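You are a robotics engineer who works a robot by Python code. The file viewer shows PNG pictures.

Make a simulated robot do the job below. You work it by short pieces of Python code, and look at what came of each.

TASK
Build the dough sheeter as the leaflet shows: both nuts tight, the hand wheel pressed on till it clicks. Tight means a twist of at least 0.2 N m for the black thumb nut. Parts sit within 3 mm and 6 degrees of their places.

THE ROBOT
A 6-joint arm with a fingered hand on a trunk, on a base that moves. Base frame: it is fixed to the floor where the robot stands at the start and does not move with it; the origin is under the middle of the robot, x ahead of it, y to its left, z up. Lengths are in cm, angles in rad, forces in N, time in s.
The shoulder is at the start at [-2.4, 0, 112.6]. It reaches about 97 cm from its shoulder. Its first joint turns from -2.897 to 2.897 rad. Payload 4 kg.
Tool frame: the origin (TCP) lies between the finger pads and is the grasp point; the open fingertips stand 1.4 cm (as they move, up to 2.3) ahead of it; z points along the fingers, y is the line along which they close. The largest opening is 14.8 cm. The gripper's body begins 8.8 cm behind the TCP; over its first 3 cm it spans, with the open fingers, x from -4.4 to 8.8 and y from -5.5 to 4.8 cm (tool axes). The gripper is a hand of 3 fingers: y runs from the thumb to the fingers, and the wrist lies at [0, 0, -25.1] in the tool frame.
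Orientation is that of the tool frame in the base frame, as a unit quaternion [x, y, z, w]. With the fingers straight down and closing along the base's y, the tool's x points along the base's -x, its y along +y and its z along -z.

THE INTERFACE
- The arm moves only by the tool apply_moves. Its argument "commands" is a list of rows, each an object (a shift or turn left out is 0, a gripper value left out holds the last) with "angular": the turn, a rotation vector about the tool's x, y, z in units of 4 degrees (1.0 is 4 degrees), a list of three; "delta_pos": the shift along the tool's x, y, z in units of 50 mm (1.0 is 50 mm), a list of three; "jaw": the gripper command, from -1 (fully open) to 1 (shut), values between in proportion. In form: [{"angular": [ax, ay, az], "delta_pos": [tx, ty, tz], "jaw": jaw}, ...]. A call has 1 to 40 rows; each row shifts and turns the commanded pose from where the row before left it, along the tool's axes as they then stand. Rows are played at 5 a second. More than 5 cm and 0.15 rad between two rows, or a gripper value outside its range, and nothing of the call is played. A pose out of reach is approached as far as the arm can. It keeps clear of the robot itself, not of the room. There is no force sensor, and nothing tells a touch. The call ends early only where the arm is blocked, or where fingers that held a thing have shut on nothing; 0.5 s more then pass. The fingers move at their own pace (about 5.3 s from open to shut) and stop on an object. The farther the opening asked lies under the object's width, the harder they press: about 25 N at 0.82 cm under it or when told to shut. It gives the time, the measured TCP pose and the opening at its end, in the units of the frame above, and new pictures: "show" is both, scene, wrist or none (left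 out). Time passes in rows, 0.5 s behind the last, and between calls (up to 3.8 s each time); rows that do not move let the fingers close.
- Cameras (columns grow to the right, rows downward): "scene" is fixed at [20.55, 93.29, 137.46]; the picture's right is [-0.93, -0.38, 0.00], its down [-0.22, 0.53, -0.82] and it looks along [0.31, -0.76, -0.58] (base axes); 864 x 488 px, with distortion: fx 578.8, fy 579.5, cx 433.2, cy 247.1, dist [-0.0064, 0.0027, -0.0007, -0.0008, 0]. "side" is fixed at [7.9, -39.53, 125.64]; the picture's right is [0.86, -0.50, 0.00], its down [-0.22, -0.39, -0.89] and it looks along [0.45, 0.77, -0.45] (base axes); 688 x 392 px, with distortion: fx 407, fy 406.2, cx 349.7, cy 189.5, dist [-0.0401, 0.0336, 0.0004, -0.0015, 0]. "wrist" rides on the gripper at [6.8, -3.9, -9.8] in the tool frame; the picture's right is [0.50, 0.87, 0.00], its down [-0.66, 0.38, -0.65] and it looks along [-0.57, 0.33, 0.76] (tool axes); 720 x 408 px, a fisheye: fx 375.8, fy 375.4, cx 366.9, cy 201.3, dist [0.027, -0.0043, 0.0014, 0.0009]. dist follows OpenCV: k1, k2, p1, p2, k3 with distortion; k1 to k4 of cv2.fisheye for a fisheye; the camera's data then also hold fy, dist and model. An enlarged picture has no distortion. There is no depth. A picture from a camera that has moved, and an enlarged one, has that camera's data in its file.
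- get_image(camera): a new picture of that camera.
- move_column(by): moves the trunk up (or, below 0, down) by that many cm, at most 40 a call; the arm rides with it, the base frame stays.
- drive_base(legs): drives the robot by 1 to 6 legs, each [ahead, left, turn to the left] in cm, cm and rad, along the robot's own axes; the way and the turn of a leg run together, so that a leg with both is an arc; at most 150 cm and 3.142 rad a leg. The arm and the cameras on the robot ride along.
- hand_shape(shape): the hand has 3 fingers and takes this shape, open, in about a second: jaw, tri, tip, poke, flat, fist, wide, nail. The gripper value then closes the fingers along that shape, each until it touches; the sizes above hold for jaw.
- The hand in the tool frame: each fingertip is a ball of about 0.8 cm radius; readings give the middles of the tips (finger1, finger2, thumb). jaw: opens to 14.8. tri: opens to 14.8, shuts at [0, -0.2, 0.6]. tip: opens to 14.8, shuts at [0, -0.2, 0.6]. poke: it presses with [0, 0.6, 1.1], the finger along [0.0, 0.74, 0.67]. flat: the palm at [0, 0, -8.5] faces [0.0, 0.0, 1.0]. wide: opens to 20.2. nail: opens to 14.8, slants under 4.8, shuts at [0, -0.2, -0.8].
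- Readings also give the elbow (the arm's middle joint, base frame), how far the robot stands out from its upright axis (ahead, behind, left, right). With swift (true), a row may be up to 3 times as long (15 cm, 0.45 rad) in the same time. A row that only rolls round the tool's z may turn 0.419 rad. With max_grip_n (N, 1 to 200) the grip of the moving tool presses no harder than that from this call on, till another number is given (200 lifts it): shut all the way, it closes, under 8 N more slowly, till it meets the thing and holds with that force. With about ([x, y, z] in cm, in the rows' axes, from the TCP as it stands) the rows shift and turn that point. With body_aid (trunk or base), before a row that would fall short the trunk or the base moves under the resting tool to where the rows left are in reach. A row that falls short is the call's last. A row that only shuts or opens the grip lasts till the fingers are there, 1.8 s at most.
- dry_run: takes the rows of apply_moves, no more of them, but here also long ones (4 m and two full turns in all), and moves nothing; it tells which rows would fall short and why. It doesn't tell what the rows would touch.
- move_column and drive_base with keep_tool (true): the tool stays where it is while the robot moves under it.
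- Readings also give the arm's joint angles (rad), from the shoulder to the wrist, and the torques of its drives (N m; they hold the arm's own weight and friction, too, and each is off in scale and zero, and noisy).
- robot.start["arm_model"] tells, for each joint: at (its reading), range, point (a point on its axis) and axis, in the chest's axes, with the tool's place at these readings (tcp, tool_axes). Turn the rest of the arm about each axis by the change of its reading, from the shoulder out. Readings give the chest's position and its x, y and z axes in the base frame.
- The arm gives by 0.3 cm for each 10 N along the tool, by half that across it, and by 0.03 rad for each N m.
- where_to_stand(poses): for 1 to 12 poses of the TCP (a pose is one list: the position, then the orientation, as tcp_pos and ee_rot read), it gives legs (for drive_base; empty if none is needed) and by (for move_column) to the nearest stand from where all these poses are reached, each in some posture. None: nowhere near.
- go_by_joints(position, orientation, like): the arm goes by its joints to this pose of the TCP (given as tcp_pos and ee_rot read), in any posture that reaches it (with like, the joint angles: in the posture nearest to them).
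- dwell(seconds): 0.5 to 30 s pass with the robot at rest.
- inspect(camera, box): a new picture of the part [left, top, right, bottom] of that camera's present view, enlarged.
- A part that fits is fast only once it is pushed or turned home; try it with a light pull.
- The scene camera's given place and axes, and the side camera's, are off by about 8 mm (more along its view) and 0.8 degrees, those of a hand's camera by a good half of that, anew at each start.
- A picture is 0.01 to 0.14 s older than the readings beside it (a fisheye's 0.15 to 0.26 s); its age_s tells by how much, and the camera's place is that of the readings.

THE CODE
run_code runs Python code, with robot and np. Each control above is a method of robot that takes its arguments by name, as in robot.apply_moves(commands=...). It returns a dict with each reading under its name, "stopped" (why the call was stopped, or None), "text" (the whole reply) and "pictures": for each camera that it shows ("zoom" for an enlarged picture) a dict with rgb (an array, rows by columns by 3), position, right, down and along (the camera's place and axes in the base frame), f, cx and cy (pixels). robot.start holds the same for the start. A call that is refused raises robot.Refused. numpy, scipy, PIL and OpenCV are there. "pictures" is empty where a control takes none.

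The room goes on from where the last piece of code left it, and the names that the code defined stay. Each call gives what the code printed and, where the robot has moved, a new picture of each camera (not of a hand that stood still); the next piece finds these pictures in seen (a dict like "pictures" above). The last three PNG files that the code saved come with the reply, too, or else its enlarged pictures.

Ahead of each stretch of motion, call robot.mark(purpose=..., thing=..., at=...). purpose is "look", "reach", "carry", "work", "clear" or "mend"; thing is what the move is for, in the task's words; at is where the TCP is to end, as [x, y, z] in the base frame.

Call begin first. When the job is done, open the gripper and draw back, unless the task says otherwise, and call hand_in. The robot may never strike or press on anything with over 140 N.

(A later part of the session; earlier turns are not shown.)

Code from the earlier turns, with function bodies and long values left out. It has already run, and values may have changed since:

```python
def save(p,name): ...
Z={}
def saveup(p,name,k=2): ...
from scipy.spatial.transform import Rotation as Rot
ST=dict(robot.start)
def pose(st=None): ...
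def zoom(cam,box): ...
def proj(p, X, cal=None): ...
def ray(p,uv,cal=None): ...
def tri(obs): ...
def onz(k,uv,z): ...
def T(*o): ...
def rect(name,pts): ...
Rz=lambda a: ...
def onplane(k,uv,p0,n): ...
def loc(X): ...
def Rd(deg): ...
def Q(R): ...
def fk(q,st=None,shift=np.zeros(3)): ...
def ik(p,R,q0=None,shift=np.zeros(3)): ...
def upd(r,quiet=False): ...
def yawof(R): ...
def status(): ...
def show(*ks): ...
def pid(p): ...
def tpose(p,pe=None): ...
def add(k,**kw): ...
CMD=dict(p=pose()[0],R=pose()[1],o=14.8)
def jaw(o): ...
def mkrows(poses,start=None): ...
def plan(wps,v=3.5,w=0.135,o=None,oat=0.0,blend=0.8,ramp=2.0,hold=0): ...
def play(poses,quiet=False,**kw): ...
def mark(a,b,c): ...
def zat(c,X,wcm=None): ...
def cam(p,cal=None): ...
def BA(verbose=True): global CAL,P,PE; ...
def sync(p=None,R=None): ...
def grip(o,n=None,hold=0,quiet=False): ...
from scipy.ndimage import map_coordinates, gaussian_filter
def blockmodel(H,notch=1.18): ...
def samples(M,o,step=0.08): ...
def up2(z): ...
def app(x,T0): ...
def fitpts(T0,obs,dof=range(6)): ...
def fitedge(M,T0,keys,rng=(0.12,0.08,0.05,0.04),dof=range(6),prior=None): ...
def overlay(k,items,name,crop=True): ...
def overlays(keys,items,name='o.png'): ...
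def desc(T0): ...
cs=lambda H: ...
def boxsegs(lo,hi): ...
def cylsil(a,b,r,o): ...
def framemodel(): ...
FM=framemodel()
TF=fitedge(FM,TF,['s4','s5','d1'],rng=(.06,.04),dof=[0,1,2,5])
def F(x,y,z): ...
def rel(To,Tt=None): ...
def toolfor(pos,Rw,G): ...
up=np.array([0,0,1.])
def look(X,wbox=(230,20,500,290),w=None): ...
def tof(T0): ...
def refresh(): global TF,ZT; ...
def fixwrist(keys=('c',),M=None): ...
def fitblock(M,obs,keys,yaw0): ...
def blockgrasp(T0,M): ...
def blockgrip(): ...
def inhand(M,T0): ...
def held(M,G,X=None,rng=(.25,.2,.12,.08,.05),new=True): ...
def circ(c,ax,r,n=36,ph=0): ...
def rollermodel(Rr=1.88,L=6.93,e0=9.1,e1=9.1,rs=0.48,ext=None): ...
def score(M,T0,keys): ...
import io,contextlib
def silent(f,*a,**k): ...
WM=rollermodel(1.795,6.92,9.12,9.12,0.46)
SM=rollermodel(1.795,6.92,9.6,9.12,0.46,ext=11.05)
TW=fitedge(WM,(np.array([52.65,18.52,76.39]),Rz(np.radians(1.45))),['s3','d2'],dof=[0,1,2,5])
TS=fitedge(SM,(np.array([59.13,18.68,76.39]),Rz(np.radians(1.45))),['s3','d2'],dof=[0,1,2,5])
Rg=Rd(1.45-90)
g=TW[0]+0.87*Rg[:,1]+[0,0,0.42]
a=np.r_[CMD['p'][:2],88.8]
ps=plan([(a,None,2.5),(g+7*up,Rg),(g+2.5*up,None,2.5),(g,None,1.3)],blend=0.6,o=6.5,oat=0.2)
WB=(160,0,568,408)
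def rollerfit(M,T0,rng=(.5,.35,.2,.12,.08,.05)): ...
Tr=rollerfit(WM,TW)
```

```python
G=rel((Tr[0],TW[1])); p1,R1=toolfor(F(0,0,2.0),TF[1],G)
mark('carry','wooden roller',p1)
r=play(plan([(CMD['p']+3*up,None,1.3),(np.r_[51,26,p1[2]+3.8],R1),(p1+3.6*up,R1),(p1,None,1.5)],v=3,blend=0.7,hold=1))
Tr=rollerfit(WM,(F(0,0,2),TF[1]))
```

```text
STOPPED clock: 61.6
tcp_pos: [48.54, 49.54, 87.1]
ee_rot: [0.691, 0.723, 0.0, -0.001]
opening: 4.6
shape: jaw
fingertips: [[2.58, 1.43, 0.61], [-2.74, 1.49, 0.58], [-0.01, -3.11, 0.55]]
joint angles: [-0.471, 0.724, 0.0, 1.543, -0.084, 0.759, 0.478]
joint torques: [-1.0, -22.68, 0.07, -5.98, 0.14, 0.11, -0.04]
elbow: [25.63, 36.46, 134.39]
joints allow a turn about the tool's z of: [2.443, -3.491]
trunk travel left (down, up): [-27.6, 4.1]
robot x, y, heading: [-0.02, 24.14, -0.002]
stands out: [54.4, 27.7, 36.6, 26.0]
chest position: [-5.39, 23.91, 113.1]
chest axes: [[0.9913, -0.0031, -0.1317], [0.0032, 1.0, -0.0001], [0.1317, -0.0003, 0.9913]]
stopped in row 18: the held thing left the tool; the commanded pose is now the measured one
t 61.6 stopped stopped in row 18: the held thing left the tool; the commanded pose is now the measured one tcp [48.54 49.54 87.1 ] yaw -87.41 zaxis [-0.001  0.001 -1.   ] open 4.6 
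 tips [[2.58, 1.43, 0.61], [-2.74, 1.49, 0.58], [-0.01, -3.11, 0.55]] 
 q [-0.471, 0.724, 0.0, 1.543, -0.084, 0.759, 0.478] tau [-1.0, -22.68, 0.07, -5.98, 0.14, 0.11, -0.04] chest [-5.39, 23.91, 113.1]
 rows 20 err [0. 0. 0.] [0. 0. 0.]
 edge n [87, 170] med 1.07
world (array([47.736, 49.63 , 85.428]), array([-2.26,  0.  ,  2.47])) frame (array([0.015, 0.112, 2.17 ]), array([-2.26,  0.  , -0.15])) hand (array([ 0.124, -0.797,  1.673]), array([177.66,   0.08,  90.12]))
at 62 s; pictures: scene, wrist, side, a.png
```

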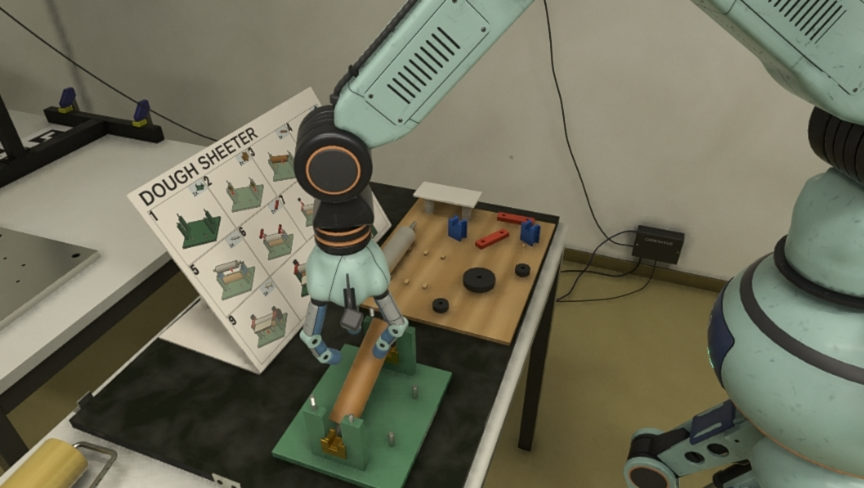

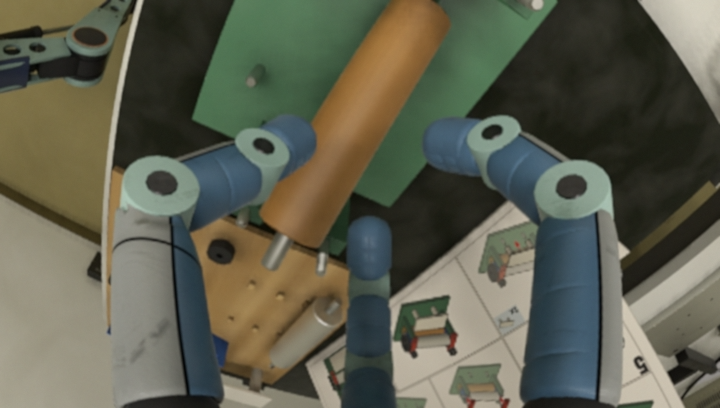

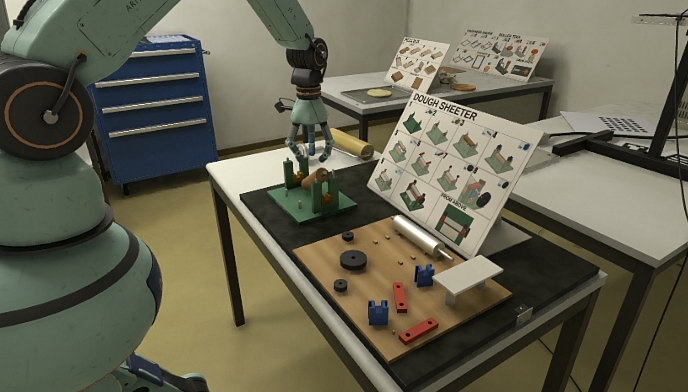

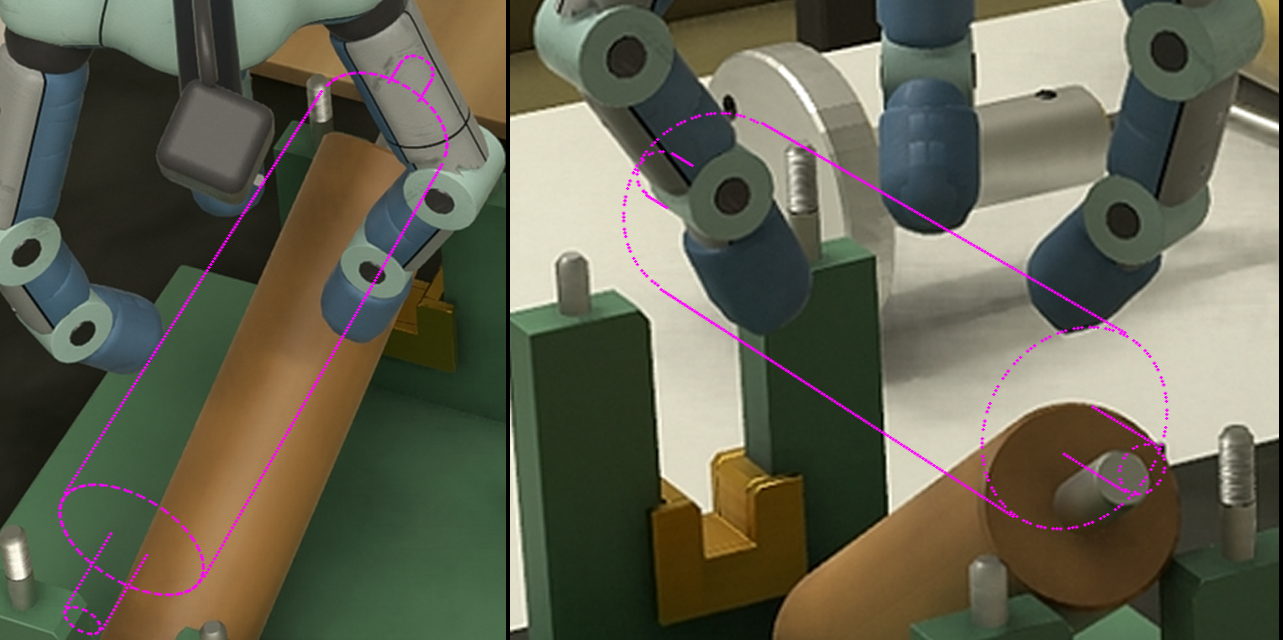

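```python
r=upd(robot.dwell(seconds=1.0))
look(F(0,0,-3),w=27,wbox=WB); show('a','b','c')
```

```text
t 62.6 stopped None tcp [48.54 49.55 87.1 ] yaw -87.41 zaxis [ 0.001  0.004 -1.   ] open 4.54 
 tips [[2.7, 1.57, 0.57], [-2.67, 1.64, 0.6], [-0.01, -3.11, 0.55]] 
 q [-0.469, 0.724, 0.0, 1.543, -0.082, 0.756, 0.476] tau [-1.54, -21.92, 0.1, -6.36, 0.02, 0.1, -0.05] chest [-5.42, 23.9, 113.1]
at 63 s; pictures: scene, wrist, side, a.png, b.png, c.png
```

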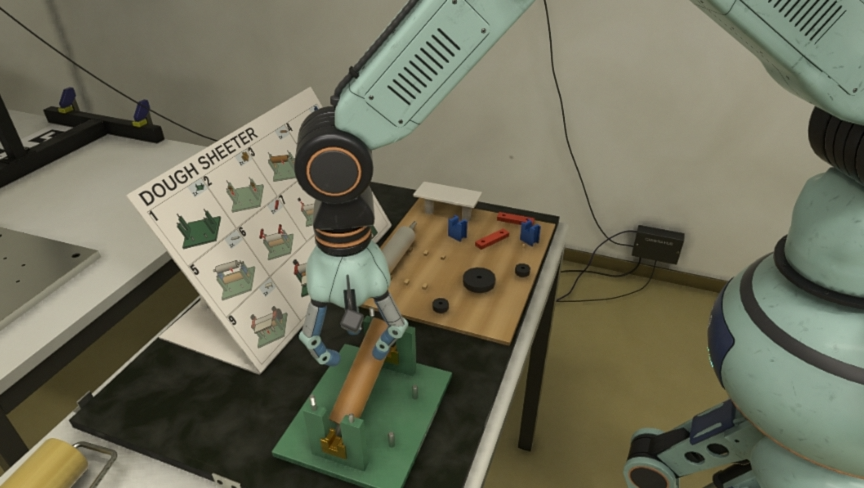

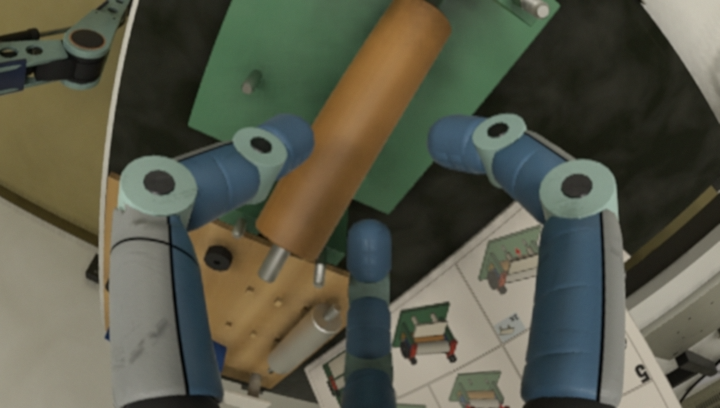

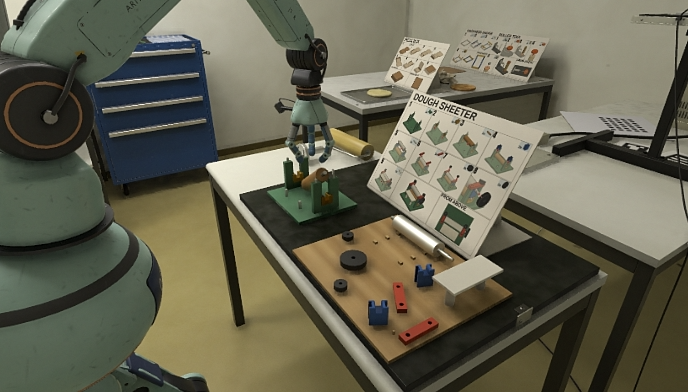

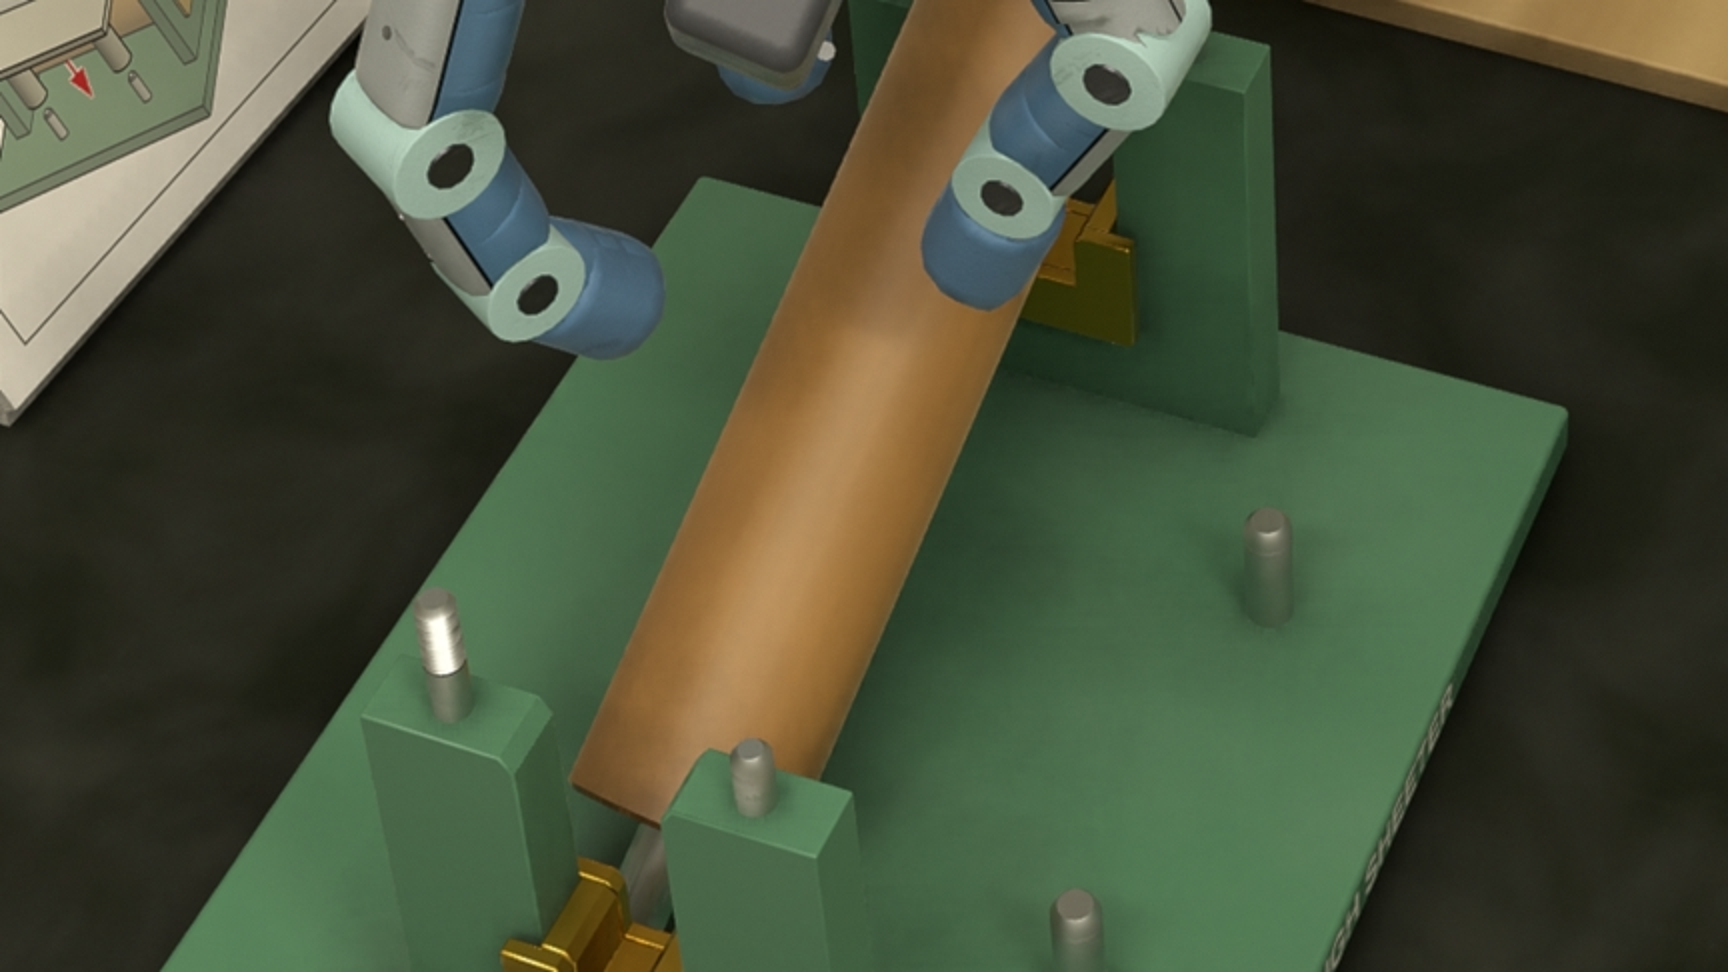

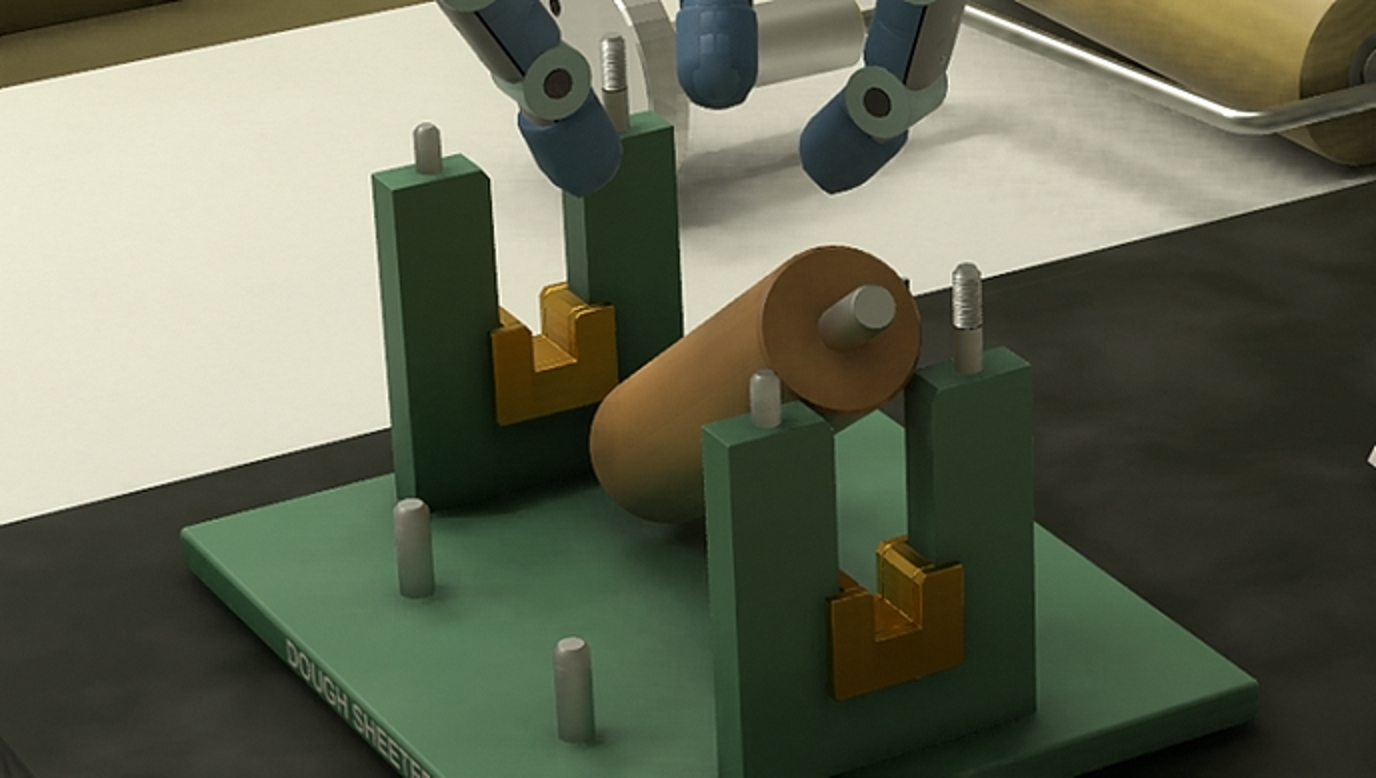

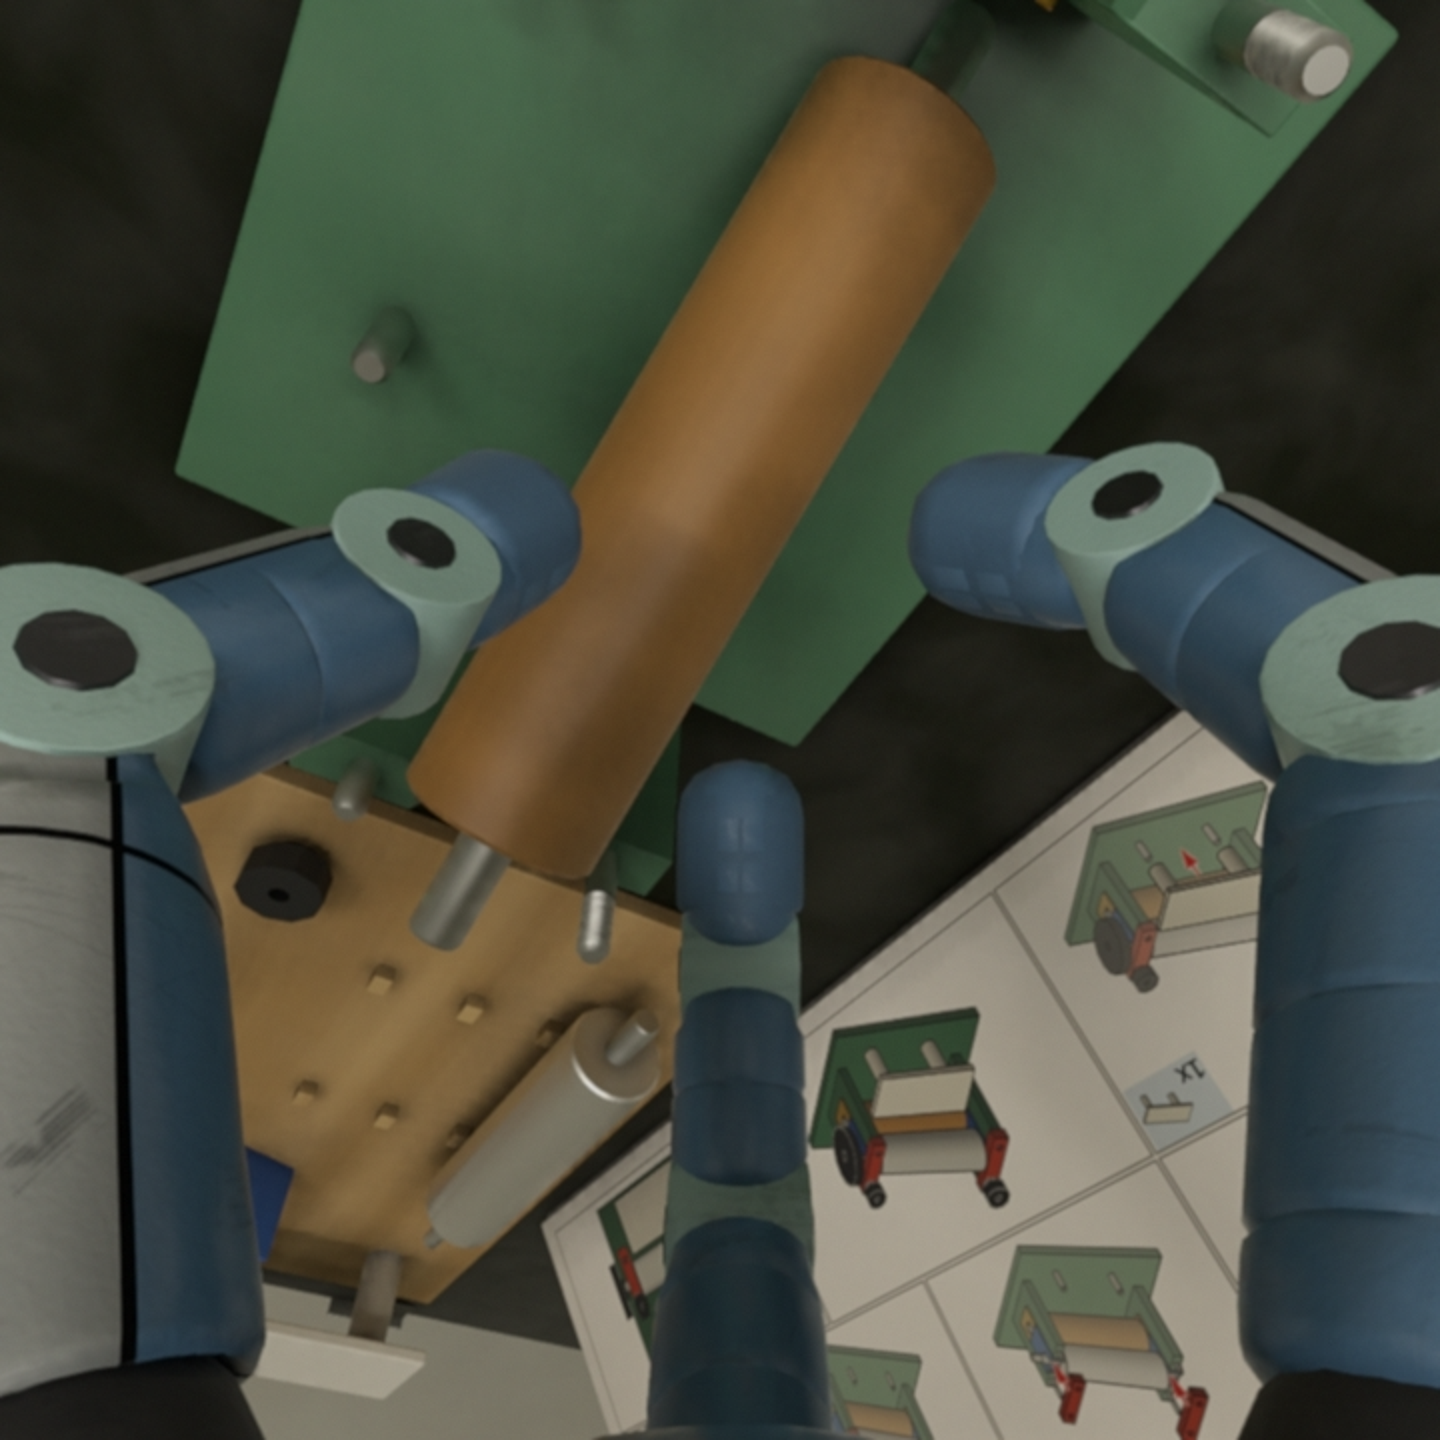

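```python
print('frame',desc(fitedge(FM,TF,['a','b'],rng=(.15,.08,.05),dof=[0,1,2,5])),desc(TF))
Rx=lambda d:Rot.from_euler('x',d,degrees=True).as_matrix(); Ry=lambda d:Rot.from_euler('y',d,degrees=True).as_matrix()
T0=(F(0,-0.7,-2.9),TF[1]@Rx(-33))
T0=fitpts(T0,[('b',(0,-9.12,0),(873,307)),('b',(0,-6.92,0),(841,329)),('c',(0,-9.12,0),(436,935)),('c',(0,6.92,0),(912,120))],dof=[0,1,2,3,5])
Tr=fitedge(WM,T0,['a','b','c'],rng=(.3,.2,.12,.08,.05),dof=[0,1,2,3,5]); y=Tr[1][:,1]; x=np.cross(y,up); x/=np.linalg.norm(x); Tr=(Tr[0],np.c_[x,y,np.cross(x,y)]); print(desc(tof(Tr)))
overlays(['a','b','c'],[(WM,Tr)],'a.png')
p,R=Z['dh0']['pose']
for uv in [(937,340),(970,536)]: print('thumb joint open',(onplane('dh0',uv,p+0.9*R[:,0],R[:,0])-p)@R)
p,R=Z['sh1']['pose']; print('base',(onplane('sh1',(1205,10),p,R[:,0])-p)@R)
def handpts(r,step=6):
    kn=np.array([np.interp(r,[1.8,3.28,5.5,8.2,10.9],[5.3,5.86,6.35,6.4,7.5]),np.interp(r,[1.8,3.28,8.2],[-4.2,-4.41,-4.7])])
    di=np.array([np.interp(r,[1.8,3.28,8.2,10.9],[3.05,4.12,7.6,9.6]),-1.55]); out=[]
    for nm,ang in(('f1',30),('f2',150),('th',270)):
        u=np.array([np.cos(np.radians(ang)),np.sin(np.radians(ang)),0]); v=np.cross([0,0,1],u)
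        J=[u*a+[0,0,b] for a,b in((3.5,-9.0),kn,di,(r,.6))]
        for i,rad in enumerate((1.0,.88,.85)):
            for s in np.linspace(0,1,step): out.append((J[i]+s*(J[i+1]-J[i]),rad,f'{nm} link{i}'))
        for s in(-.5,.5): out.append((J[1]+s*v,1.0,nm+' knuckle')); out.append((J[2]+s*.8*v,.85,nm+' distal'))
    out.append((np.array([7.4,-4.3,-10.6]),1.7,'cam')); out.append((np.array([5,-2.9,-11.5]),0.9,'bracket'))
    for ang in range(0,360,30):
        for rr in(1,3.3): out.append((np.array([rr*np.cos(np.radians(ang)),rr*np.sin(np.radians(ang)),-9.7]),1.2,'palm'))
    return out
FB=[tuple(b) for b in FM['B']]+[((x-.3,y-.3,0),(x+.3,y+.3,h)) for y in(-8,8) for x,h in((2.4,2.3),(-2.4,1.13))]+[((-5.55,y-.38,-8.3),(-4.8,y+.38,-6.1)) for y in(-4,4)]+[((-8.5,-10,-9.2),(8.5,10,-8.22))]
def clear(p,R,r,boxes=None,T0=None,n=3):
    T0=T0 or TF; res={}
    for c,rad,nm in handpts(r):
        X=(p+R@c-T0[0])@T0[1]
        d=min(np.linalg.norm(np.maximum(0,np.maximum(np.array(lo)-X,X-np.array(hi)))) for lo,hi in (boxes or FB))-rad; res[nm]=min(res.get(nm,99),round(float(d),2))
    return sorted(res.items(),key=lambda a:a[1])[:n]
for off in(0,.5,.8):
  for dt in(0,4,7):
    Rg=Tr[1]@Rx(dt)@Rd(-90); g=Tr[0]-off*Tr[1][:,1]+0.87*Rg[:,1]-0.25*Rg[:,2]; G=rel(Tr,(g,Rg))
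    print(off,dt,clear(g,Rg,4.0,n=2),'| placed',clear(*toolfor(F(0,0,-4.7),TF[1],G),3.9,n=1))
print(ik(g,Rg))
```

```text
edge n [720, 1224] med 0.5
frame (array([47.727, 49.515, 83.262]), array([0.  , 0.  , 2.56])) (array([47.726, 49.517, 83.258]), array([0.  , 0.  , 2.62]))
 pt rms 1.23
 edge n [346, 458, 457] med 0.58
(array([ 0.716, -1.265, -2.711]), array([-33.71,   0.  ,  -7.32]))
thumb joint open [ 0.9   -6.486 -4.643]
thumb joint open [ 0.9   -7.791 -1.557]
base [-0.    -3.922 -8.76 ]
0 0 [('palm', 0.48), ('f1 link0', 1.45)] | placed [('f1 knuckle', 0.99)]
0 4 [('palm', 1.21), ('f1 knuckle', 1.57)] | placed [('f2 knuckle', 0.67)]
0 7 [('f1 knuckle', 1.63), ('f2 link2', 1.72)] | placed [('f2 knuckle', 0.45)]
0.5 0 [('palm', 0.94), ('cam', 1.32)] | placed [('f2 knuckle', 0.49)]
0.5 4 [('f2 link2', 1.38), ('cam', 1.5)] | placed [('f2 knuckle', 0.17)]
0.5 7 [('f2 link2', 1.31), ('cam', 1.76)] | placed [('f2 knuckle', -0.05)]
0.8 0 [('cam', 1.19), ('palm', 1.23)] | placed [('f2 knuckle', 0.19)]
0.8 4 [('f2 link2', 1.13), ('cam', 1.45)] | placed [('f2 knuckle', -0.13)]
0.8 7 [('f2 link2', 1.06), ('f2 distal', 1.66)] | placed [('f2 knuckle', -0.35)]
(array([-0.583,  1.034, -0.   ,  1.19 , -0.475,  1.16 ,  0.939]), np.float64(5.7709805883342556e-08))
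at 63 s; pictures: a.png
```

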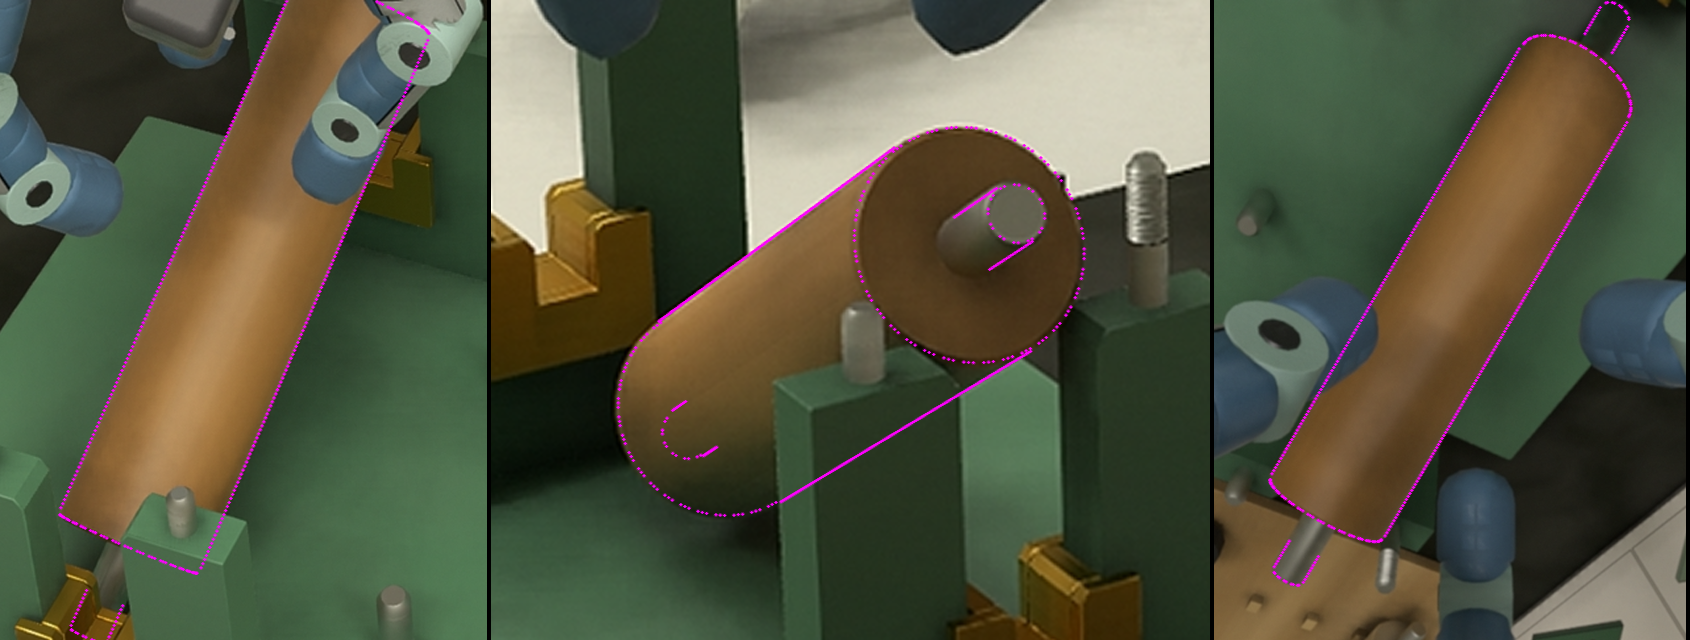

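```python
sync(np.array([48.56,49.57,87.12]),Rot.from_matrix([pose()[1],CMD['R']]).mean().as_matrix())
Rg=Tr[1]@Rx(1.5)@Rd(-90); g=Tr[0]-0.1*Tr[1][:,1]+0.87*Rg[:,1]-0.2*Rg[:,2]
ps=plan([(g+5.0*up,Rg,2),(g,None,1.2)],o=6.7,blend=0.6,hold=1)
print([clear(p,R,4.15,n=1)[0][1] for p,R,_ in ps])
mark('mend','wooden roller',g)
r=play(ps)
Tr=rollerfit(WM,Tr,rng=(.2,.1,.05)); saveup(Z['c'],'b.png',1)
Tw=fitedge(WM,Tr,['c'],rng=(.3,.2,.1,.05),dof=[0,1,2]); print(desc(rel(Tw,pose())))
```

```text
[3.29, 3.03, 2.76, 2.56, 2.42, 2.16, 1.95, 1.71, 1.6, 1.06, 0.82, 0.82]
t 65.1 stopped None tcp [49.34 48.28 80.7 ] yaw -94.53 zaxis [-0.049 -0.534 -0.844] open 6.65 
 tips [[3.6, 2.16, 0.61], [-3.51, 2.15, 0.57], [-0.09, -4.19, 0.64]] 
 q [-0.613, 1.115, 0.0, 1.066, -0.517, 1.29, 0.956] tau [-1.56, -25.37, 0.13, -6.06, -0.3, 0.44, -0.08] chest [-5.41, 23.9, 113.1]
 rows 12 err [-0.028  0.042 -0.071] [-0.161  0.328 -0.03 ]
 edge n [304, 435] med 0.51
world (array([48.492, 48.284, 80.542]), array([-33.74,   0.  ,  -4.69])) frame (array([ 0.709, -1.266, -2.716]), array([-33.74,   0.  ,  -7.31])) hand (array([ 0.101, -0.877,  0.208]), array([178.47,   0.01,  89.99]))
 edge n [406] med 0.71
(array([ 0.272, -0.91 ,  0.283]), array([178.66,   0.29,  90.13]))
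at 65 s; pictures: scene, wrist, side, a.png, b.png
```

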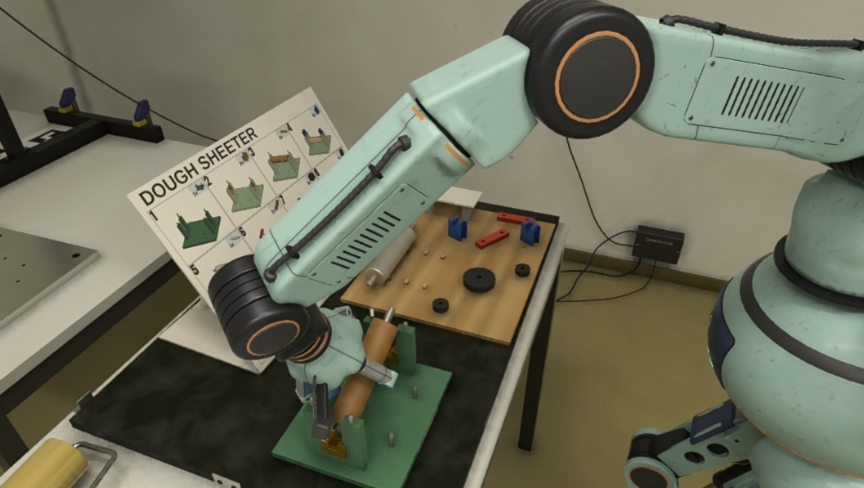

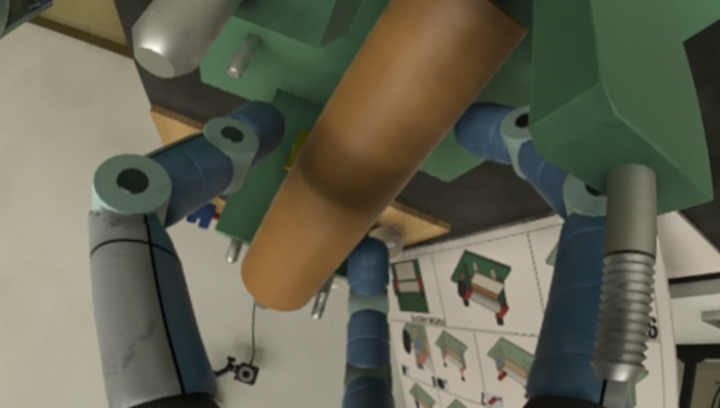

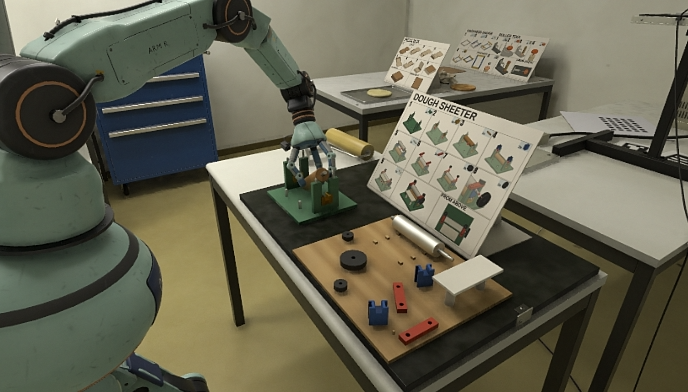

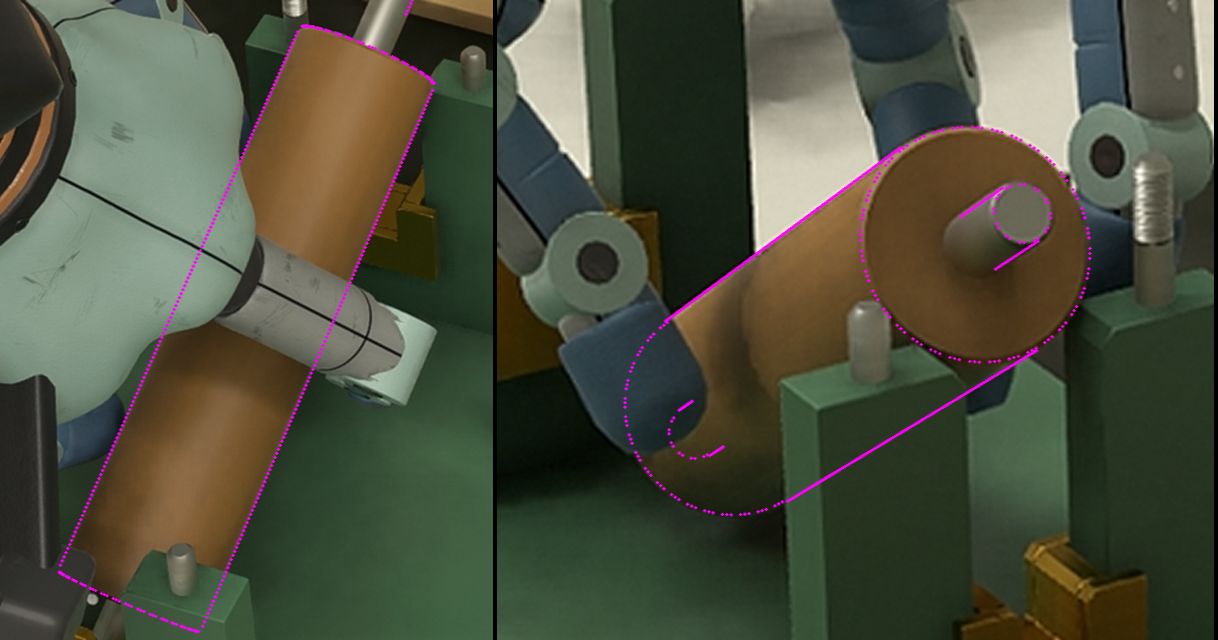

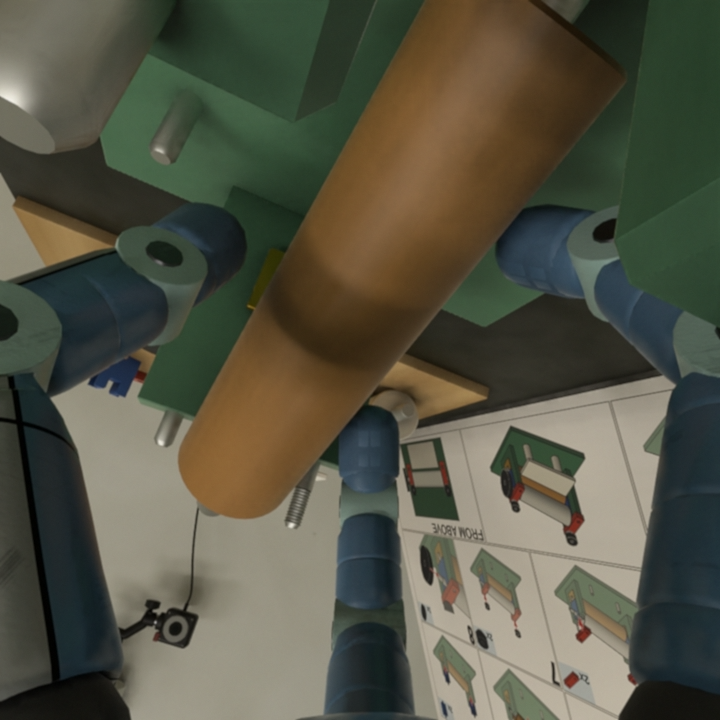

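```python
r=grip(0,20,hold=4)
Tr=rollerfit(WM,Tr); saveup(Z['c'],'b.png',1)
G=rel(Tr); print('tips in part',(np.array(ST['fingertips'])-G[0])@G[1])
```

```text
t 69.4 stopped None tcp [49.43 48.08 80.72] yaw -94.62 zaxis [-0.045 -0.535 -0.844] open 3.57 
 tips [[1.03, 0.82, 0.24], [-0.05, 0.64, 0.29], [0.06, -3.72, 0.6]] 
 q [-0.611, 1.112, 0.0, 1.075, -0.518, 1.285, 0.962] tau [-3.84, -25.18, 0.12, -6.38, 0.15, 0.35, -0.19] chest [-5.41, 23.88, 113.1]
 edge n [278, 167] med 0.69
world (array([47.98 , 48.026, 80.796]), array([-31.87,   0.  ,  -5.68])) frame (array([ 0.185, -1.501, -2.462]), array([-31.87,   0.  ,  -8.3 ])) hand (array([-0.288, -1.367,  0.152]), array([-179.67,   -0.52,   90.82]))
tips in part [[ 2.168  1.349 -0.076]
 [ 2.004  0.266 -0.121]
 [-2.354  0.312 -0.471]]
at 69 s; pictures: scene, wrist, side, a.png, b.png
```

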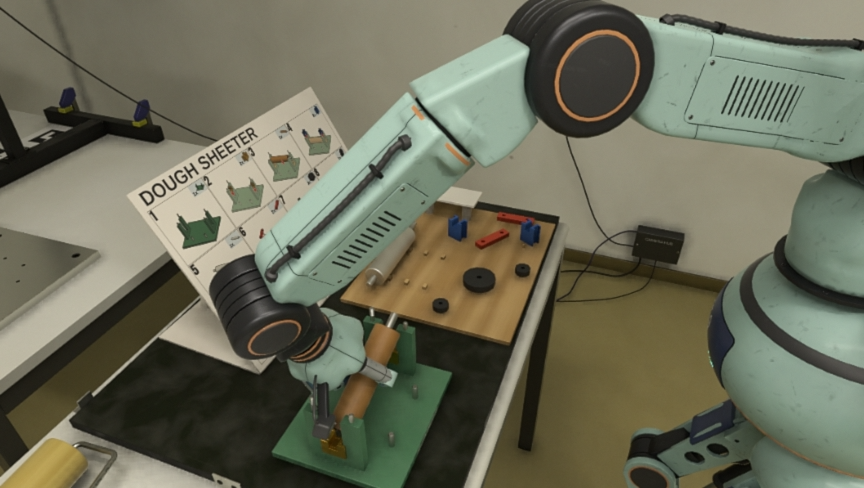

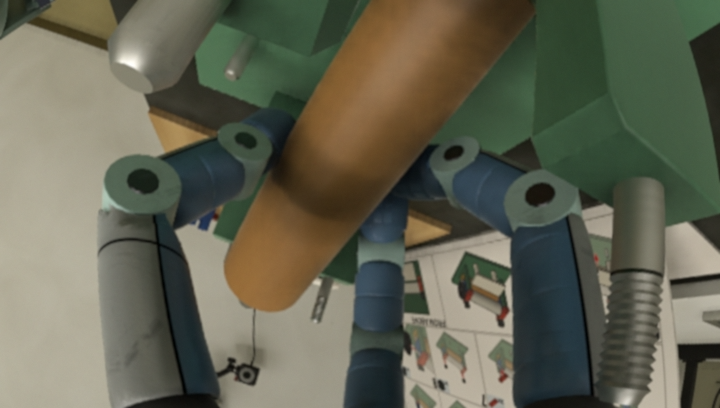

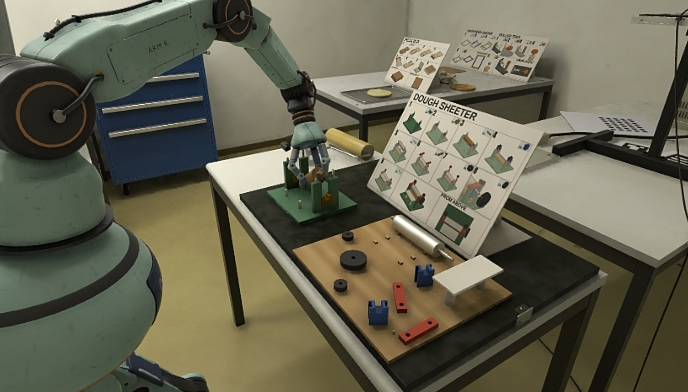

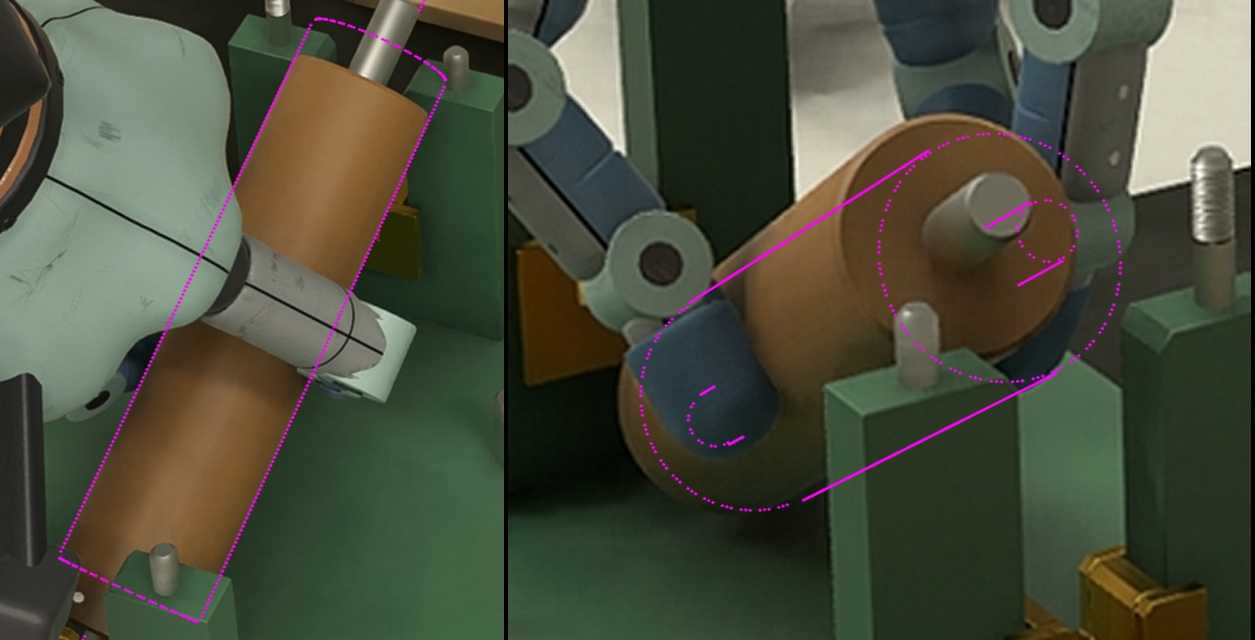

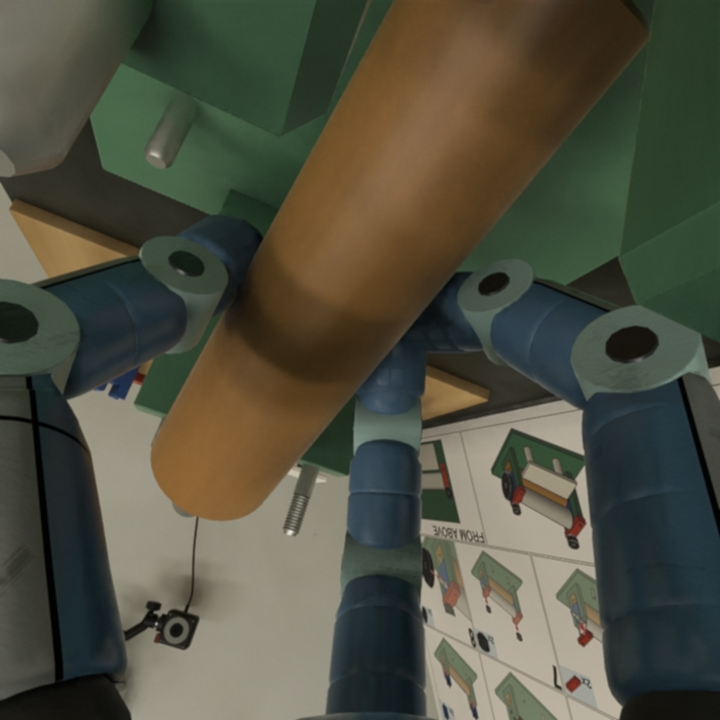

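```python
def square(Tr):
    y=Tr[1][:,1]; x=np.cross(y,up); x/=np.linalg.norm(x); return (Tr[0],np.c_[x,y,np.cross(x,y)])
def search(M,T0,keys,n=25,st=(.4,.6,.4),sr=.04,dof=(0,1,2,3,5),rng=(.5,.3,.15,.07)):
    rs=np.random.RandomState(0); best=[]
    for i in range(n):
        x=np.zeros(6); x[list(dof)]=(rs.randn(6)*np.r_[st,sr,sr,sr])[list(dof)]*(i>0)
        t=silent(fitedge,M,app(x,T0),keys,rng=rng,dof=dof); best.append((score(M,t,keys),i,t))
    best.sort(key=lambda a:-a[0]); print('scores',[round(b[0],3) for b in best[:6]]); return best[0][2]
T0=(Tr[0]+0.8*Tr[1][:,1]+0.3*Tr[1][:,2],Tr[1])
Tr=square(search(WM,T0,['a','b','c'])); print(desc(tof(Tr))); overlays(['a','b','c'],[(WM,Tr)],'a.png')
G=rel(Tr); print(desc(G),'tips in part',(np.array(ST['fingertips'])-G[0])@G[1]); print('ends',[(Tr[0]+s*Tr[1][:,1]-TF[0])@TF[1] for s in(-9.12,-6.92,6.92,9.12)])
print('frame',desc(fitedge(FM,TF,['a','b'],rng=(.15,.08,.05),dof=[0,1,2,5])))
```

```text
scores [np.float32(0.901), np.float32(0.901), np.float32(0.901), np.float32(0.901), np.float32(0.901), np.float32(0.901)]
(array([ 0.219, -0.468, -2.729]), array([-33.67,   0.  ,  -9.23]))
(array([ 0.724, -1.465, -0.17 ]), array([178.52,  -1.02,  91.61])) tips in part [[ 2.282  0.38  -0.36 ]
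 [ 2.134 -0.703 -0.441]
 [-2.221 -0.706 -0.828]]
ends [array([-0.998, -7.96 ,  2.328]), array([-0.705, -6.153,  1.108]), array([ 1.142,  5.216, -6.565]), array([ 1.436,  7.023, -7.785])]
 edge n [649, 1270] med 0.45
frame (array([47.735, 49.529, 83.256]), array([0.  , 0.  , 2.55]))
at 69 s; pictures: a.png
```

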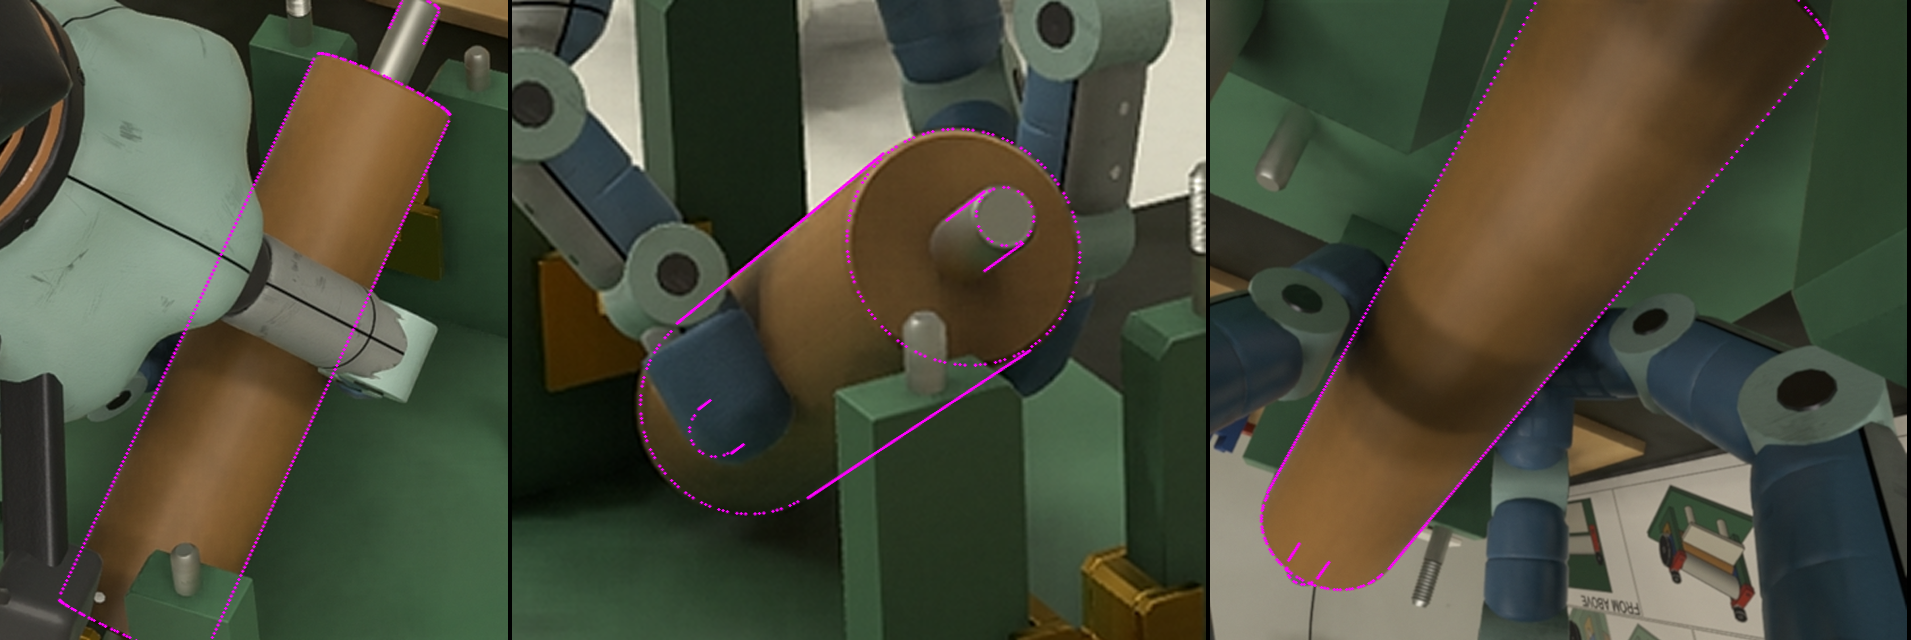

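```python
W=[toolfor(F(.55,-1.1,-1.95),Tr[1],G)+(0.6,),toolfor(F(.3,-1.3,1.8),TF[1]@Rz(np.radians(-4))@Rx(-28),G)+(1.5,),toolfor(F(0,-1.1,3.8),TF[1]@Rx(-12),G)+(1.5,),toolfor(F(0,0,2.6),TF[1],G)+(1.0,)]
ps=plan(W,w=0.1,blend=0.6,hold=2); print([clear(p,R,3.2,n=1)[0][1] for p,R,_ in ps])
mark('mend','wooden roller',W[-1][0])
r=play(ps)
def rollerfit(M,T0,n=4,new=True,keys=('a','b')):
    if new: look(T0[0],w=27,wbox=WB)
    Tr=search(M,T0,list(keys),n=n); Tr=square(fitedge(M,Tr,list(keys),dof=[0,1,2,3,5]))
    print('frame',desc(tof(Tr)),'hand',desc(rel(Tr)))
    overlays(['a','b'],[(M,Tr)],'a.png'); return Tr
Tr=rollerfit(WM,(F(0,0,2.6),TF[1]))
```

```text
[0.95, 1.35, 1.76, 1.84, 2.02, 2.09, 2.24, 2.44, 2.65, 2.93, 2.91, 2.88, 2.88, 2.88]
t 72.5 stopped None tcp [49.19 48.86 85.65] yaw -85.77 zaxis [ 0.017  0.025 -1.   ] open 3.54 
 tips [[1.09, 0.69, 0.21], [0.18, 0.66, 0.32], [-0.02, -3.57, 0.63]] 
 q [-0.447, 0.744, 0.0, 1.557, -0.061, 0.7, 0.412] tau [-1.17, -23.23, -0.08, -6.63, 0.09, 0.06, -0.04] chest [-5.41, 23.91, 113.1]
 rows 14 err [-0.053 -0.047 -0.047] [-0.11  -0.054 -0.01 ]
scores [np.float32(1.048), np.float32(0.663), np.float32(0.658), np.float32(0.454)]
 edge n [420, 523] med 0.49
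frame (array([-0.172,  0.236,  2.655]), array([-1.14, -0.  ,  3.84])) hand (array([ 0.966, -1.629, -0.223]), array([177.45,  -1.11,  87.78]))
at 73 s; pictures: scene, wrist, side, a.png
```

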